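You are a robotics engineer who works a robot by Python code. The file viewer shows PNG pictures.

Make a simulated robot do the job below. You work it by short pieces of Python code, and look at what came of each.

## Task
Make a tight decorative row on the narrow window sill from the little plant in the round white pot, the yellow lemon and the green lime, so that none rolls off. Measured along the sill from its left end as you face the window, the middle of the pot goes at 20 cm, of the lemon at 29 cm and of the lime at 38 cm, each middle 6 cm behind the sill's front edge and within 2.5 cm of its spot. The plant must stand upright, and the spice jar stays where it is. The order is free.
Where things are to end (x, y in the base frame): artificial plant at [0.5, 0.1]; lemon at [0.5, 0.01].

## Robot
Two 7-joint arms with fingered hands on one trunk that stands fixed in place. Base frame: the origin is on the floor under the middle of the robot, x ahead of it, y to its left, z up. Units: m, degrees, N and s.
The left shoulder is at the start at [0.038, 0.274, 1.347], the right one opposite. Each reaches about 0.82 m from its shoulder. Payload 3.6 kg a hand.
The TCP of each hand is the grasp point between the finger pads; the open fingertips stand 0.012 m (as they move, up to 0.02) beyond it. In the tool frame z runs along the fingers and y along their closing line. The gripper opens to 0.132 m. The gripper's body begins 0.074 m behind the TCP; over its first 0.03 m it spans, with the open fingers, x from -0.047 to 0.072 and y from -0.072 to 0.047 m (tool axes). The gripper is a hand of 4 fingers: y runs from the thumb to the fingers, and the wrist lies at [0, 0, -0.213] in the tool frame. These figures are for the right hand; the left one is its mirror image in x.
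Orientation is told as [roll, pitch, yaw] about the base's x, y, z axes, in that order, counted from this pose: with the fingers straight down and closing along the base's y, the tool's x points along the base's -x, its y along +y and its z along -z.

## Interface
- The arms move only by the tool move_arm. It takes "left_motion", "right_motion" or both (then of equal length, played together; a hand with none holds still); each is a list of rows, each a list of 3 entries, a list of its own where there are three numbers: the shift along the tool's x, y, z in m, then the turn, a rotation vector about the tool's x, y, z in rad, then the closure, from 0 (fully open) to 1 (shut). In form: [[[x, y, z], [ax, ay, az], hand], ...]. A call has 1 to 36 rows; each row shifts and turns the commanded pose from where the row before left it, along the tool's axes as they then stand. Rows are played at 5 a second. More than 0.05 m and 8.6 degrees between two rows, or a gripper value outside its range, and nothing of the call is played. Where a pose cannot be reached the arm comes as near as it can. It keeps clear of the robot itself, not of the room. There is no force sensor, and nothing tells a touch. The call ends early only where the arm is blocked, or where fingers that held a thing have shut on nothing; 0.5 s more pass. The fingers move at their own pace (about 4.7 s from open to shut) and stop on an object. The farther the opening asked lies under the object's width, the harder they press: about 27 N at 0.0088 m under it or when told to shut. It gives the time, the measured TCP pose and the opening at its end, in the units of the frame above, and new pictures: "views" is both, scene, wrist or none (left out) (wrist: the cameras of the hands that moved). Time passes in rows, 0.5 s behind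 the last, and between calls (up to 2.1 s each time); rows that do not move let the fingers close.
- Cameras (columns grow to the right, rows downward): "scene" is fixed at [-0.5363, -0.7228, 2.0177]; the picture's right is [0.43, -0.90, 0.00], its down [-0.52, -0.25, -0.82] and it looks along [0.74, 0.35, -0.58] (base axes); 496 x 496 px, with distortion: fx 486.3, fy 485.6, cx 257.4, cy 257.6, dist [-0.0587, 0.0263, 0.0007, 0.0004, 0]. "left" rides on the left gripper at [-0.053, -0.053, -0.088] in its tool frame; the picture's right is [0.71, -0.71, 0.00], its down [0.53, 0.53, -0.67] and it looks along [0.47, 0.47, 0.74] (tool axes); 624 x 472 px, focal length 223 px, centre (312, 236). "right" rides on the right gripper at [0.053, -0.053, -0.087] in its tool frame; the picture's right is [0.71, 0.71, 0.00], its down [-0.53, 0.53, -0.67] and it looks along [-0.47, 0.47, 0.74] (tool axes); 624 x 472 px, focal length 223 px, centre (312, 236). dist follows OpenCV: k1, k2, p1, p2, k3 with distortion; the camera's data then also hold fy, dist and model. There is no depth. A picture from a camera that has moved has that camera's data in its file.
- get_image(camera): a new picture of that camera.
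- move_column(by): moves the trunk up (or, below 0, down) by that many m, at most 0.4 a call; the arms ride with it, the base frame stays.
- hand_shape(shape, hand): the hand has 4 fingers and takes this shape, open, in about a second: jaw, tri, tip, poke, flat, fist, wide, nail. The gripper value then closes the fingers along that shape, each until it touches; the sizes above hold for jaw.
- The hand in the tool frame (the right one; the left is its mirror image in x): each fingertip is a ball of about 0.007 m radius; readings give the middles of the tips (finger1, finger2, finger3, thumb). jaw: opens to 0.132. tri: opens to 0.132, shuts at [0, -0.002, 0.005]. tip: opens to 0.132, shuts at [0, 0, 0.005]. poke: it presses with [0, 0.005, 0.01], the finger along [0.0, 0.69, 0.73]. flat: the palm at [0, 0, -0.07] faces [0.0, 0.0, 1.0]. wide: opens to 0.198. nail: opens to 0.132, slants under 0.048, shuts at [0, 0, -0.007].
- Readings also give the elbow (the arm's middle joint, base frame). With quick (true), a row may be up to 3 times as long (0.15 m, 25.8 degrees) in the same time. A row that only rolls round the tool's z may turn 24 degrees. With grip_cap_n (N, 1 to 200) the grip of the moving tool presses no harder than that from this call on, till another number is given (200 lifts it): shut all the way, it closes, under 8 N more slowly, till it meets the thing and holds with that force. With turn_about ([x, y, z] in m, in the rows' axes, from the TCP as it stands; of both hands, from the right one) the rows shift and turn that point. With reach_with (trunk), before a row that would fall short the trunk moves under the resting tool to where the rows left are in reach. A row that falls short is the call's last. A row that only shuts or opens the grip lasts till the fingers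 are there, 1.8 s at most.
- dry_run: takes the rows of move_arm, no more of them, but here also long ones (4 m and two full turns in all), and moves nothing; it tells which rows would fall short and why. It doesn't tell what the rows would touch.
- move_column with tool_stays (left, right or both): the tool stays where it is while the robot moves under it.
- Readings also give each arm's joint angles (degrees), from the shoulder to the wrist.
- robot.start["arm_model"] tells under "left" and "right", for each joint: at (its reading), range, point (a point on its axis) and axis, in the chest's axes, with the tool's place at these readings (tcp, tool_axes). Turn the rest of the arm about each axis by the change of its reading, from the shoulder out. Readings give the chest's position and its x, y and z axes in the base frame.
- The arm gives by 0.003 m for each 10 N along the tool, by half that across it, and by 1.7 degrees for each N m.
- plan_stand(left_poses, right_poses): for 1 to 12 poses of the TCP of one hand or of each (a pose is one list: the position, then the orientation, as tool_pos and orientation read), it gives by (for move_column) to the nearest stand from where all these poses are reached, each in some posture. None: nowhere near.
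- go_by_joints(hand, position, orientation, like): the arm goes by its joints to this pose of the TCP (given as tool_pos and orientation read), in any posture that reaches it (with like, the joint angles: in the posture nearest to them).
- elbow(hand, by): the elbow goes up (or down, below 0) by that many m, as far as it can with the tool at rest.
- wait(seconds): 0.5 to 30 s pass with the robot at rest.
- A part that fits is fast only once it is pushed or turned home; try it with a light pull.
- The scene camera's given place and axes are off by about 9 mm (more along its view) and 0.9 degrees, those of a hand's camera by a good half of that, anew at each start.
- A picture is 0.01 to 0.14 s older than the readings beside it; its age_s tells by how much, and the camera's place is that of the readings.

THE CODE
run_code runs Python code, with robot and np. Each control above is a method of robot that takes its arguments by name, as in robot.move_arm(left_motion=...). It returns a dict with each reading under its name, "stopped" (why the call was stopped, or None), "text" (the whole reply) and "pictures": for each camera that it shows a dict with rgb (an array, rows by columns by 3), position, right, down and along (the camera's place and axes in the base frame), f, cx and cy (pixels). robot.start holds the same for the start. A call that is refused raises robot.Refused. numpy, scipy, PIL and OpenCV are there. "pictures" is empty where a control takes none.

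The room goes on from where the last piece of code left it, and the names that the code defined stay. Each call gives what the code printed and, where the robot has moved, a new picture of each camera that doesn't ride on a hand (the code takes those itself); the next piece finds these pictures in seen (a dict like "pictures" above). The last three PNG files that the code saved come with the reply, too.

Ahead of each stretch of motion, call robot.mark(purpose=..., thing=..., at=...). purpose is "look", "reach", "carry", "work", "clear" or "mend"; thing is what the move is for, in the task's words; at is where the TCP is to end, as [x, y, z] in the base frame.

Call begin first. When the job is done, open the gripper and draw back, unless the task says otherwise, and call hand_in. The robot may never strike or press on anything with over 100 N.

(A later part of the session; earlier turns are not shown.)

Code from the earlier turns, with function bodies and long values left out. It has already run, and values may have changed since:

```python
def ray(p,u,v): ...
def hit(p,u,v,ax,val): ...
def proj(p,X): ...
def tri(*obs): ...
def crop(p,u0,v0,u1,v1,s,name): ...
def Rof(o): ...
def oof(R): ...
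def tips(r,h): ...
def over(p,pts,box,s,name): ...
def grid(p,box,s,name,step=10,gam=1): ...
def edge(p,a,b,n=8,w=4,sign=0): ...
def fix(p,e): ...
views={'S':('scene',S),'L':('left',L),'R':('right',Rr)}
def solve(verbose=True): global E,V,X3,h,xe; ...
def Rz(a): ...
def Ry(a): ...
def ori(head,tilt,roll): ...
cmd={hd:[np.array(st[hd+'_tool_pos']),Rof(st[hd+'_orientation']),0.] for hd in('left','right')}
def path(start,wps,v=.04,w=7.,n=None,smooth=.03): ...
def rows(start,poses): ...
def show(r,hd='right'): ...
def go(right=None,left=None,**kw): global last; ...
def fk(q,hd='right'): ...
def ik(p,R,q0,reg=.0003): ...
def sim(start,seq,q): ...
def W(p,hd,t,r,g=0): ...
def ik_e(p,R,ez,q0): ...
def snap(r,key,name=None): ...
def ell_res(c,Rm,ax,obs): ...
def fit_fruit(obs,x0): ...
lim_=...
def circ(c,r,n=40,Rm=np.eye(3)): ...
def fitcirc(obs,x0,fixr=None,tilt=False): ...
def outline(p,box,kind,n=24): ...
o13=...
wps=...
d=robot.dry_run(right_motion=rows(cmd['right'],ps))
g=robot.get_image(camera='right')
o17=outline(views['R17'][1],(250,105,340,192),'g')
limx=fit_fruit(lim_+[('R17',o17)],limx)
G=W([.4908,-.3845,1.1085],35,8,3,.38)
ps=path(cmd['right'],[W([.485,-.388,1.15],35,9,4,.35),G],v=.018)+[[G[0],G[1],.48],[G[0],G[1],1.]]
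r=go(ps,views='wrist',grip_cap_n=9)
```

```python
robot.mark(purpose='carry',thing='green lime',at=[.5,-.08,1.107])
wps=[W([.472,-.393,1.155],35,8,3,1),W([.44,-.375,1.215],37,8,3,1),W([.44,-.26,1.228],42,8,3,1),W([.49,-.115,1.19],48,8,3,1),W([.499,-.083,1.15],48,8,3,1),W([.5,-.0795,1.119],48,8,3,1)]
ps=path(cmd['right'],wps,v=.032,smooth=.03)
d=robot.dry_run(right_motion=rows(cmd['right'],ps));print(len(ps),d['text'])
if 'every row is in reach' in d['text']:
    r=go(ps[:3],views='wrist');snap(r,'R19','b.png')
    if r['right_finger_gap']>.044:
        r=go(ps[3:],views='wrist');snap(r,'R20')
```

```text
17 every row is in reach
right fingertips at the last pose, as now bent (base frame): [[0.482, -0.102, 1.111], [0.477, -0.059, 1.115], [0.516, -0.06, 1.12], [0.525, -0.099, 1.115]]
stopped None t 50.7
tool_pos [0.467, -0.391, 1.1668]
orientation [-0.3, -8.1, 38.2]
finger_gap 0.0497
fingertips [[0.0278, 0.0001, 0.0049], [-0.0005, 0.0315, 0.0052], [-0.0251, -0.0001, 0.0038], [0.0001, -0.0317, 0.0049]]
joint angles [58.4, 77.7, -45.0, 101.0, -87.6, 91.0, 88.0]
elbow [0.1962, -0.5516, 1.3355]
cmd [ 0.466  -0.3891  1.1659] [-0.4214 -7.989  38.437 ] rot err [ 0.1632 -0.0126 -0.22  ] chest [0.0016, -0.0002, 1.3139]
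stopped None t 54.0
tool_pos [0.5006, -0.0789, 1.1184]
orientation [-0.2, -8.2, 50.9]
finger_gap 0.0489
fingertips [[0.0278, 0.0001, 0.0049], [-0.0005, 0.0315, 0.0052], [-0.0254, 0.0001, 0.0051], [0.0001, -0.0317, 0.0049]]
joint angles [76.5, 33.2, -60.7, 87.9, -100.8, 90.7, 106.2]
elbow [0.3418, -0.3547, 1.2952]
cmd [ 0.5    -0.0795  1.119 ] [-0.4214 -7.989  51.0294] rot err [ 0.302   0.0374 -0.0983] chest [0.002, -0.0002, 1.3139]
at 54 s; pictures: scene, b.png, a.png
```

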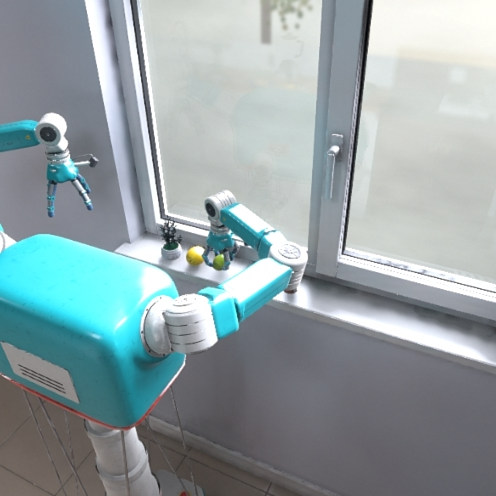

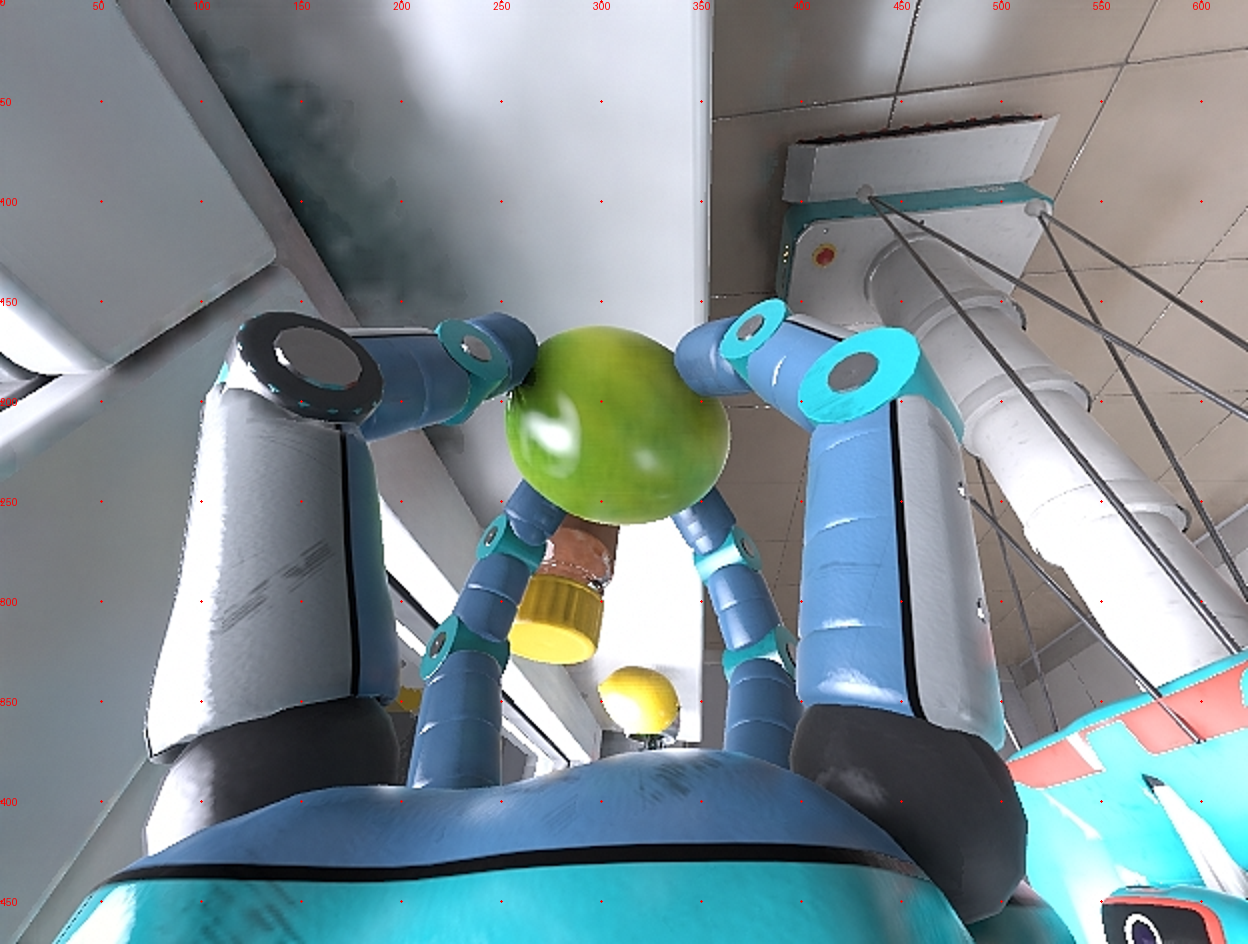

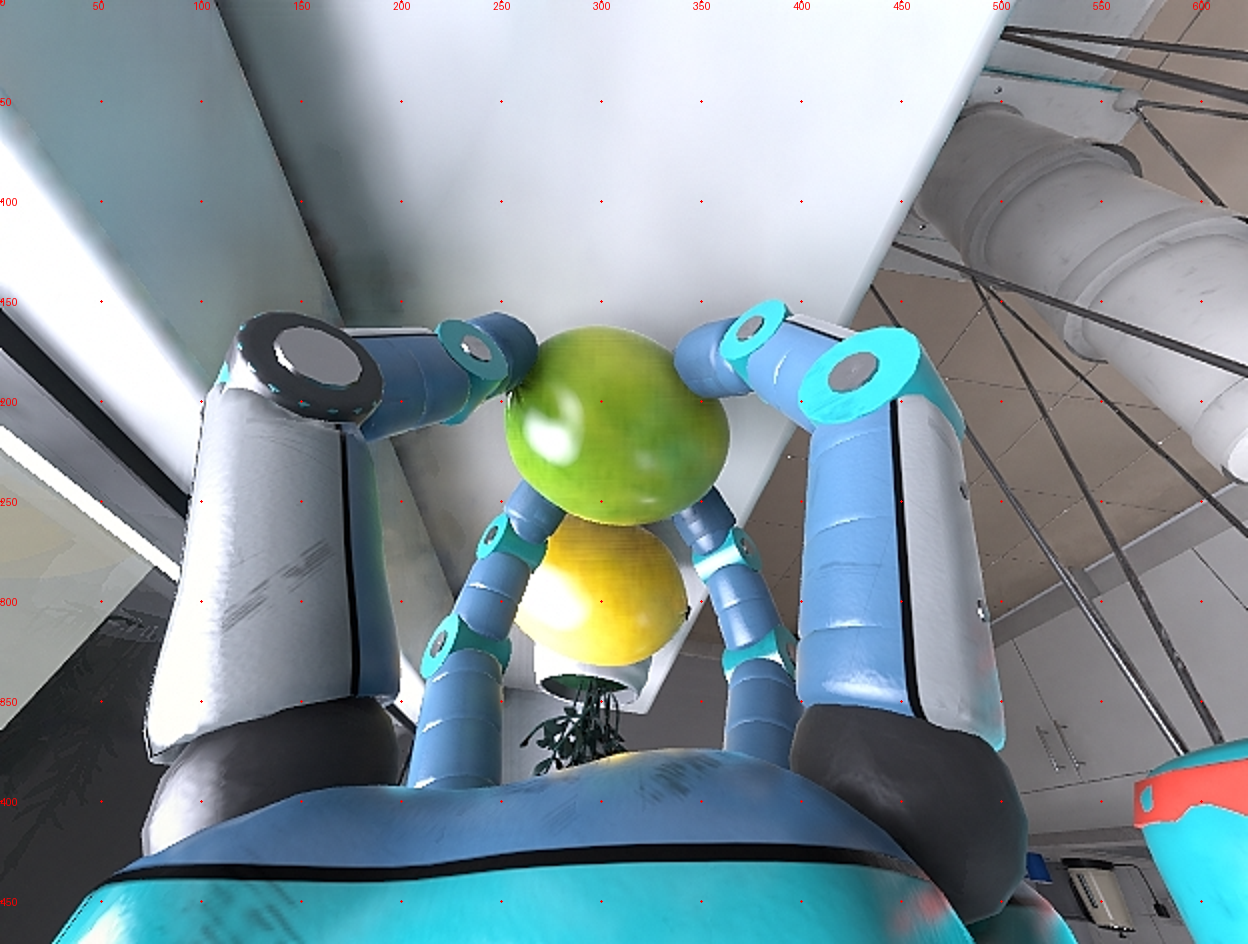

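```python
G=W([.5,-.0795,1.1065],48,8,3,1)
r=go(path(cmd['right'],[G],n=4))
robot.mark(purpose='clear',thing='green lime',at=[.36,-.19,1.28])
r=go([[G[0],G[1],g_] for g_ in(.7,.63,.56,.49,.42)],views='wrist');snap(r,'R21');print(tips(r,'right'))
```

```text
stopped None t 55.3
tool_pos [0.4998, -0.0797, 1.108]
orientation [-0.3, -8.4, 50.8]
finger_gap 0.0486
fingertips [[0.0278, 0.0001, 0.0049], [-0.0005, 0.0315, 0.0052], [-0.0254, 0.0001, 0.0051], [0.0001, -0.0317, 0.0049]]
joint angles [75.6, 32.9, -61.3, 87.7, -101.6, 89.7, 106.0]
elbow [0.3427, -0.354, 1.2887]
cmd [ 0.5    -0.0795  1.1065] [-0.4214 -7.989  51.0294] rot err [ 0.3948 -0.1659 -0.2121] chest [0.0018, -0.0003, 1.3139]
stopped None t 57.3
tool_pos [0.5009, -0.0794, 1.1078]
orientation [-0.2, -8.2, 50.9]
finger_gap 0.0755
fingertips [[0.0436, 0.0005, 0.005], [-0.0002, 0.044, 0.0044], [-0.045, 0.0001, 0.0051], [0.0, -0.0449, 0.0051]]
joint angles [75.6, 32.9, -61.4, 87.7, -101.7, 89.6, 106.0]
elbow [0.3433, -0.3524, 1.2881]
cmd [ 0.5    -0.0795  1.1065] [-0.4214 -7.989  51.0294] rot err [ 0.302   0.0374 -0.0983] chest [0.002, -0.0002, 1.3139]
[[ 0.4738 -0.112   1.0966]
 [ 0.4673 -0.051   1.1033]
 [ 0.5294 -0.0442  1.1092]
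 [ 0.5362 -0.1072  1.1029]]
at 57 s; pictures: scene, a.png
```

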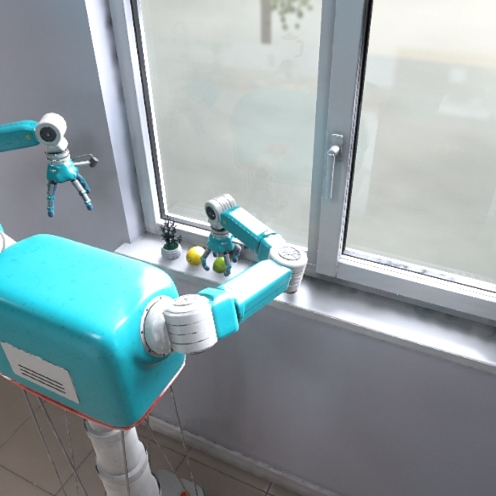

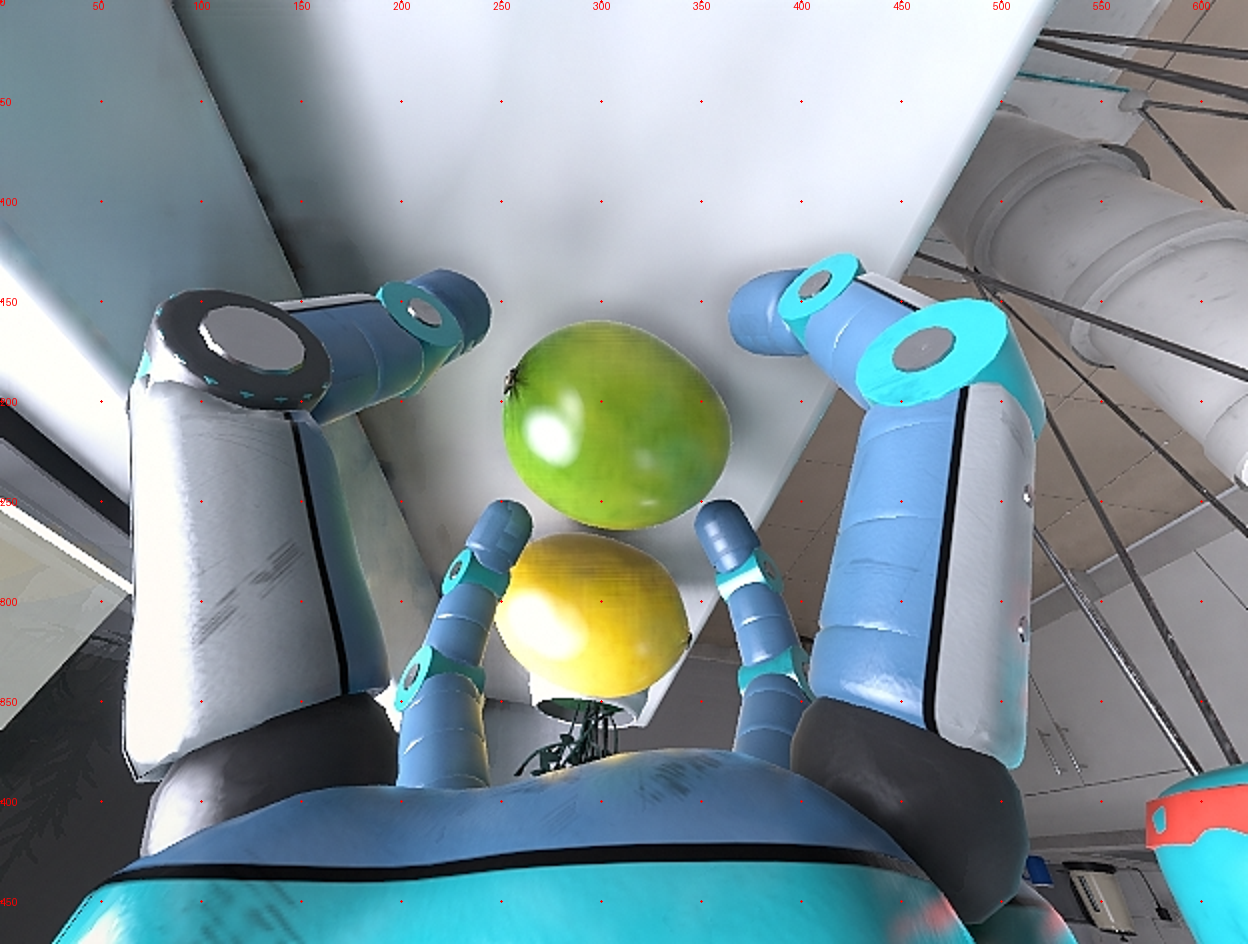

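```python
wps=[W([.494,-.086,1.17],48,8,3,.38),W([.36,-.2,1.32],48,8,3,0)]
ps=path(cmd['right'],wps,v=.032)
d=robot.dry_run(right_motion=rows(cmd['right'],ps));print(len(ps),d['text'])
if 'every row is in reach' in d['text']:
    robot.mark(purpose='clear',thing='green lime',at=[.36,-.2,1.32])
    r=go(ps,views='both');snap(r,'R22')
    Sf=r['pictures']['scene']
    over(fix(Sf,E['scene']),np.array([[.5,.1,1.105],[.5,.01,1.108],[.5,-.08,1.103],[.5016,-.3066,1.1805],[.44,.3,1.082]]),(100,200,320,310),5,'b.png')
    over(V['R22'],np.array([[.5,.1,1.105],[.5,.01,1.108],[.5,-.08,1.103],[.5016,-.3066,1.1805],[.44,.3,1.082]]),(0,0,624,472),2,'a.png')
```

```text
12 every row is in reach
right fingertips at the last pose, as now bent (base frame): [[0.333, -0.233, 1.31], [0.326, -0.172, 1.316], [0.389, -0.165, 1.322], [0.395, -0.228, 1.316]]
stopped None t 60.1
tool_pos [0.3598, -0.2005, 1.3204]
orientation [-0.2, -8.1, 50.9]
finger_gap 0.1314
fingertips [[0.0728, -0.0008, 0.0043], [0.0003, 0.0725, 0.0038], [-0.0731, -0.0002, 0.0054], [0.0004, -0.0733, 0.0053]]
joint angles [92.9, 66.9, -50.8, 117.5, -65.8, 100.9, 116.1]
elbow [0.2558, -0.4815, 1.4329]
cmd [ 0.36 -0.2   1.32] [-0.4214 -7.989  51.0294] rot err [ 0.2243  0.1004 -0.0984] chest [0.0023, 0.0, 1.3159]
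at 60 s; pictures: scene, b.png, a.png
```

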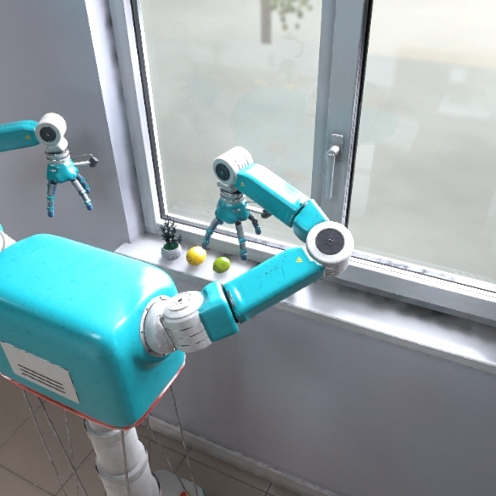

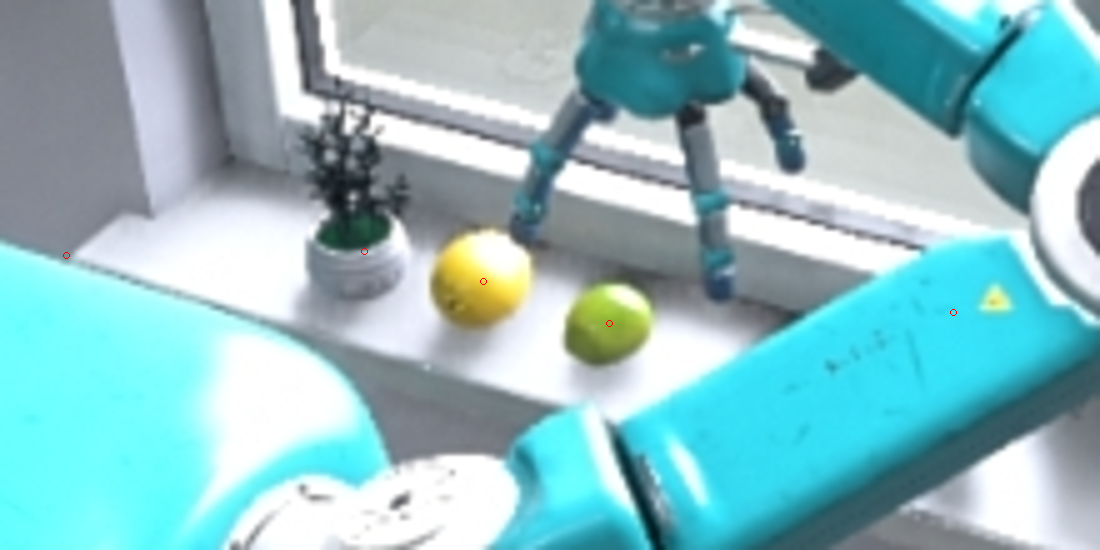

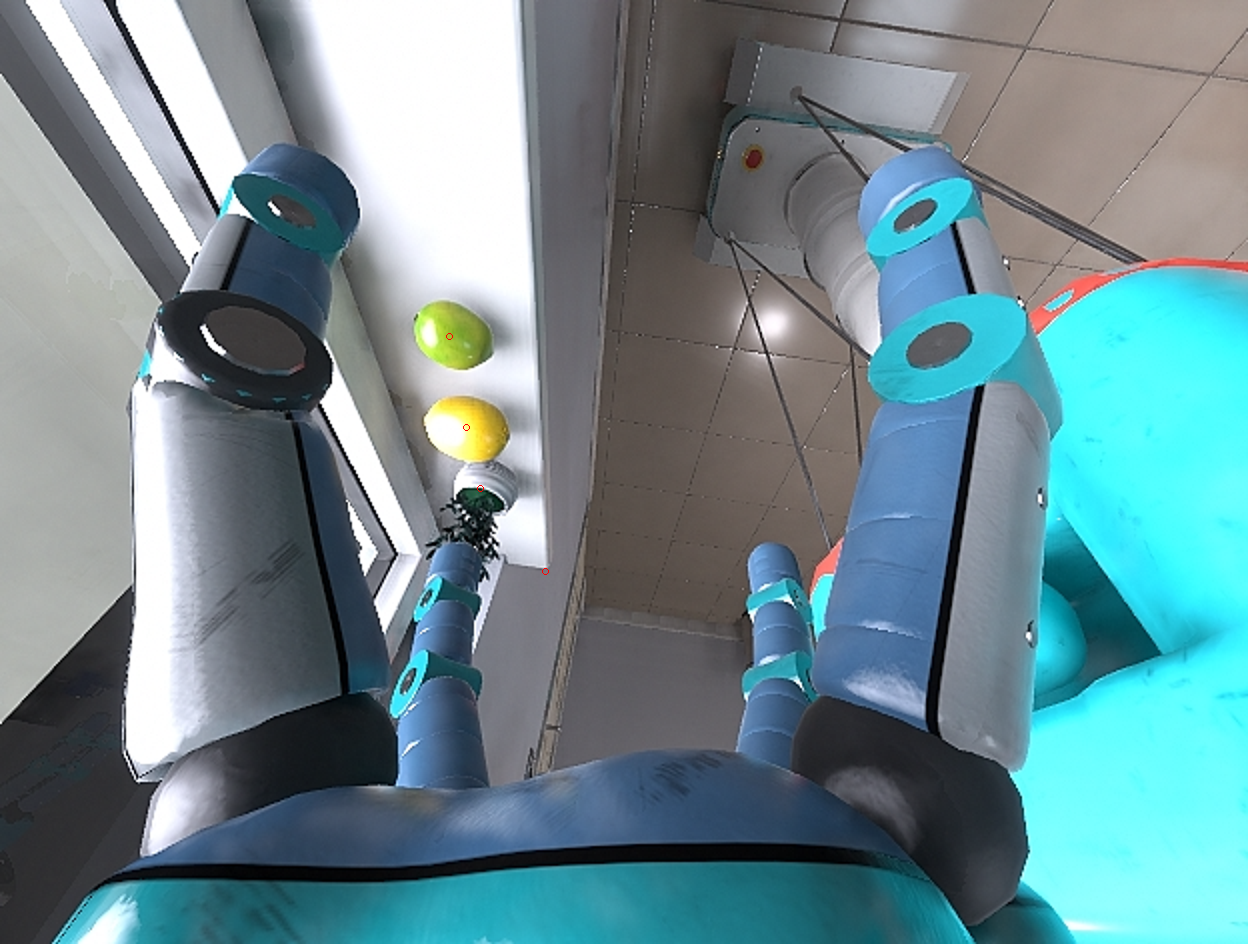

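```python
for n,a,b in[('pot',(171,250.7),(243,244)),('lemon',(196,255.2),(233.5,214)),('lime',(221.2,264.3),(226.5,167))]:
    print(n,tri((V['S'],*a),(V['R22'],*b)))
print('left end',hit(V['S'],114,251,2,1.082),hit(V['R22'],273,283,2,1.082))
g=robot.get_image(camera='right')['pictures']['right']
for box,k in(((200,145,250,190),'g'),((205,193,260,232),'y')):print(outline(g,box,k,200).max(0),outline(views['R22'][1],box,k,200).max(0))
```

```text
pot (array([0.4938, 0.1013, 1.1043]), [np.float64(0.0007455680100651386), np.float64(0.0007455680100650878)])
lemon (array([0.497 , 0.0081, 1.1122]), [np.float64(0.0008285129104264249), np.float64(0.0008285129104263044)])
lime (array([ 0.4948, -0.0834,  1.1069]), [np.float64(0.000744939038394425), np.float64(0.00074493903839437)])
left end [0.4397 0.295  1.082 ] [0.4382 0.2879 1.082 ]
[244.2984 184.2962] [244.2984 184.2962]
[253.3    230.2974] [253.2989 230.2989]
at 60 s; pictures: none, as the robot has not moved
```

Request:
hand_in()

```text
Handed in.
```

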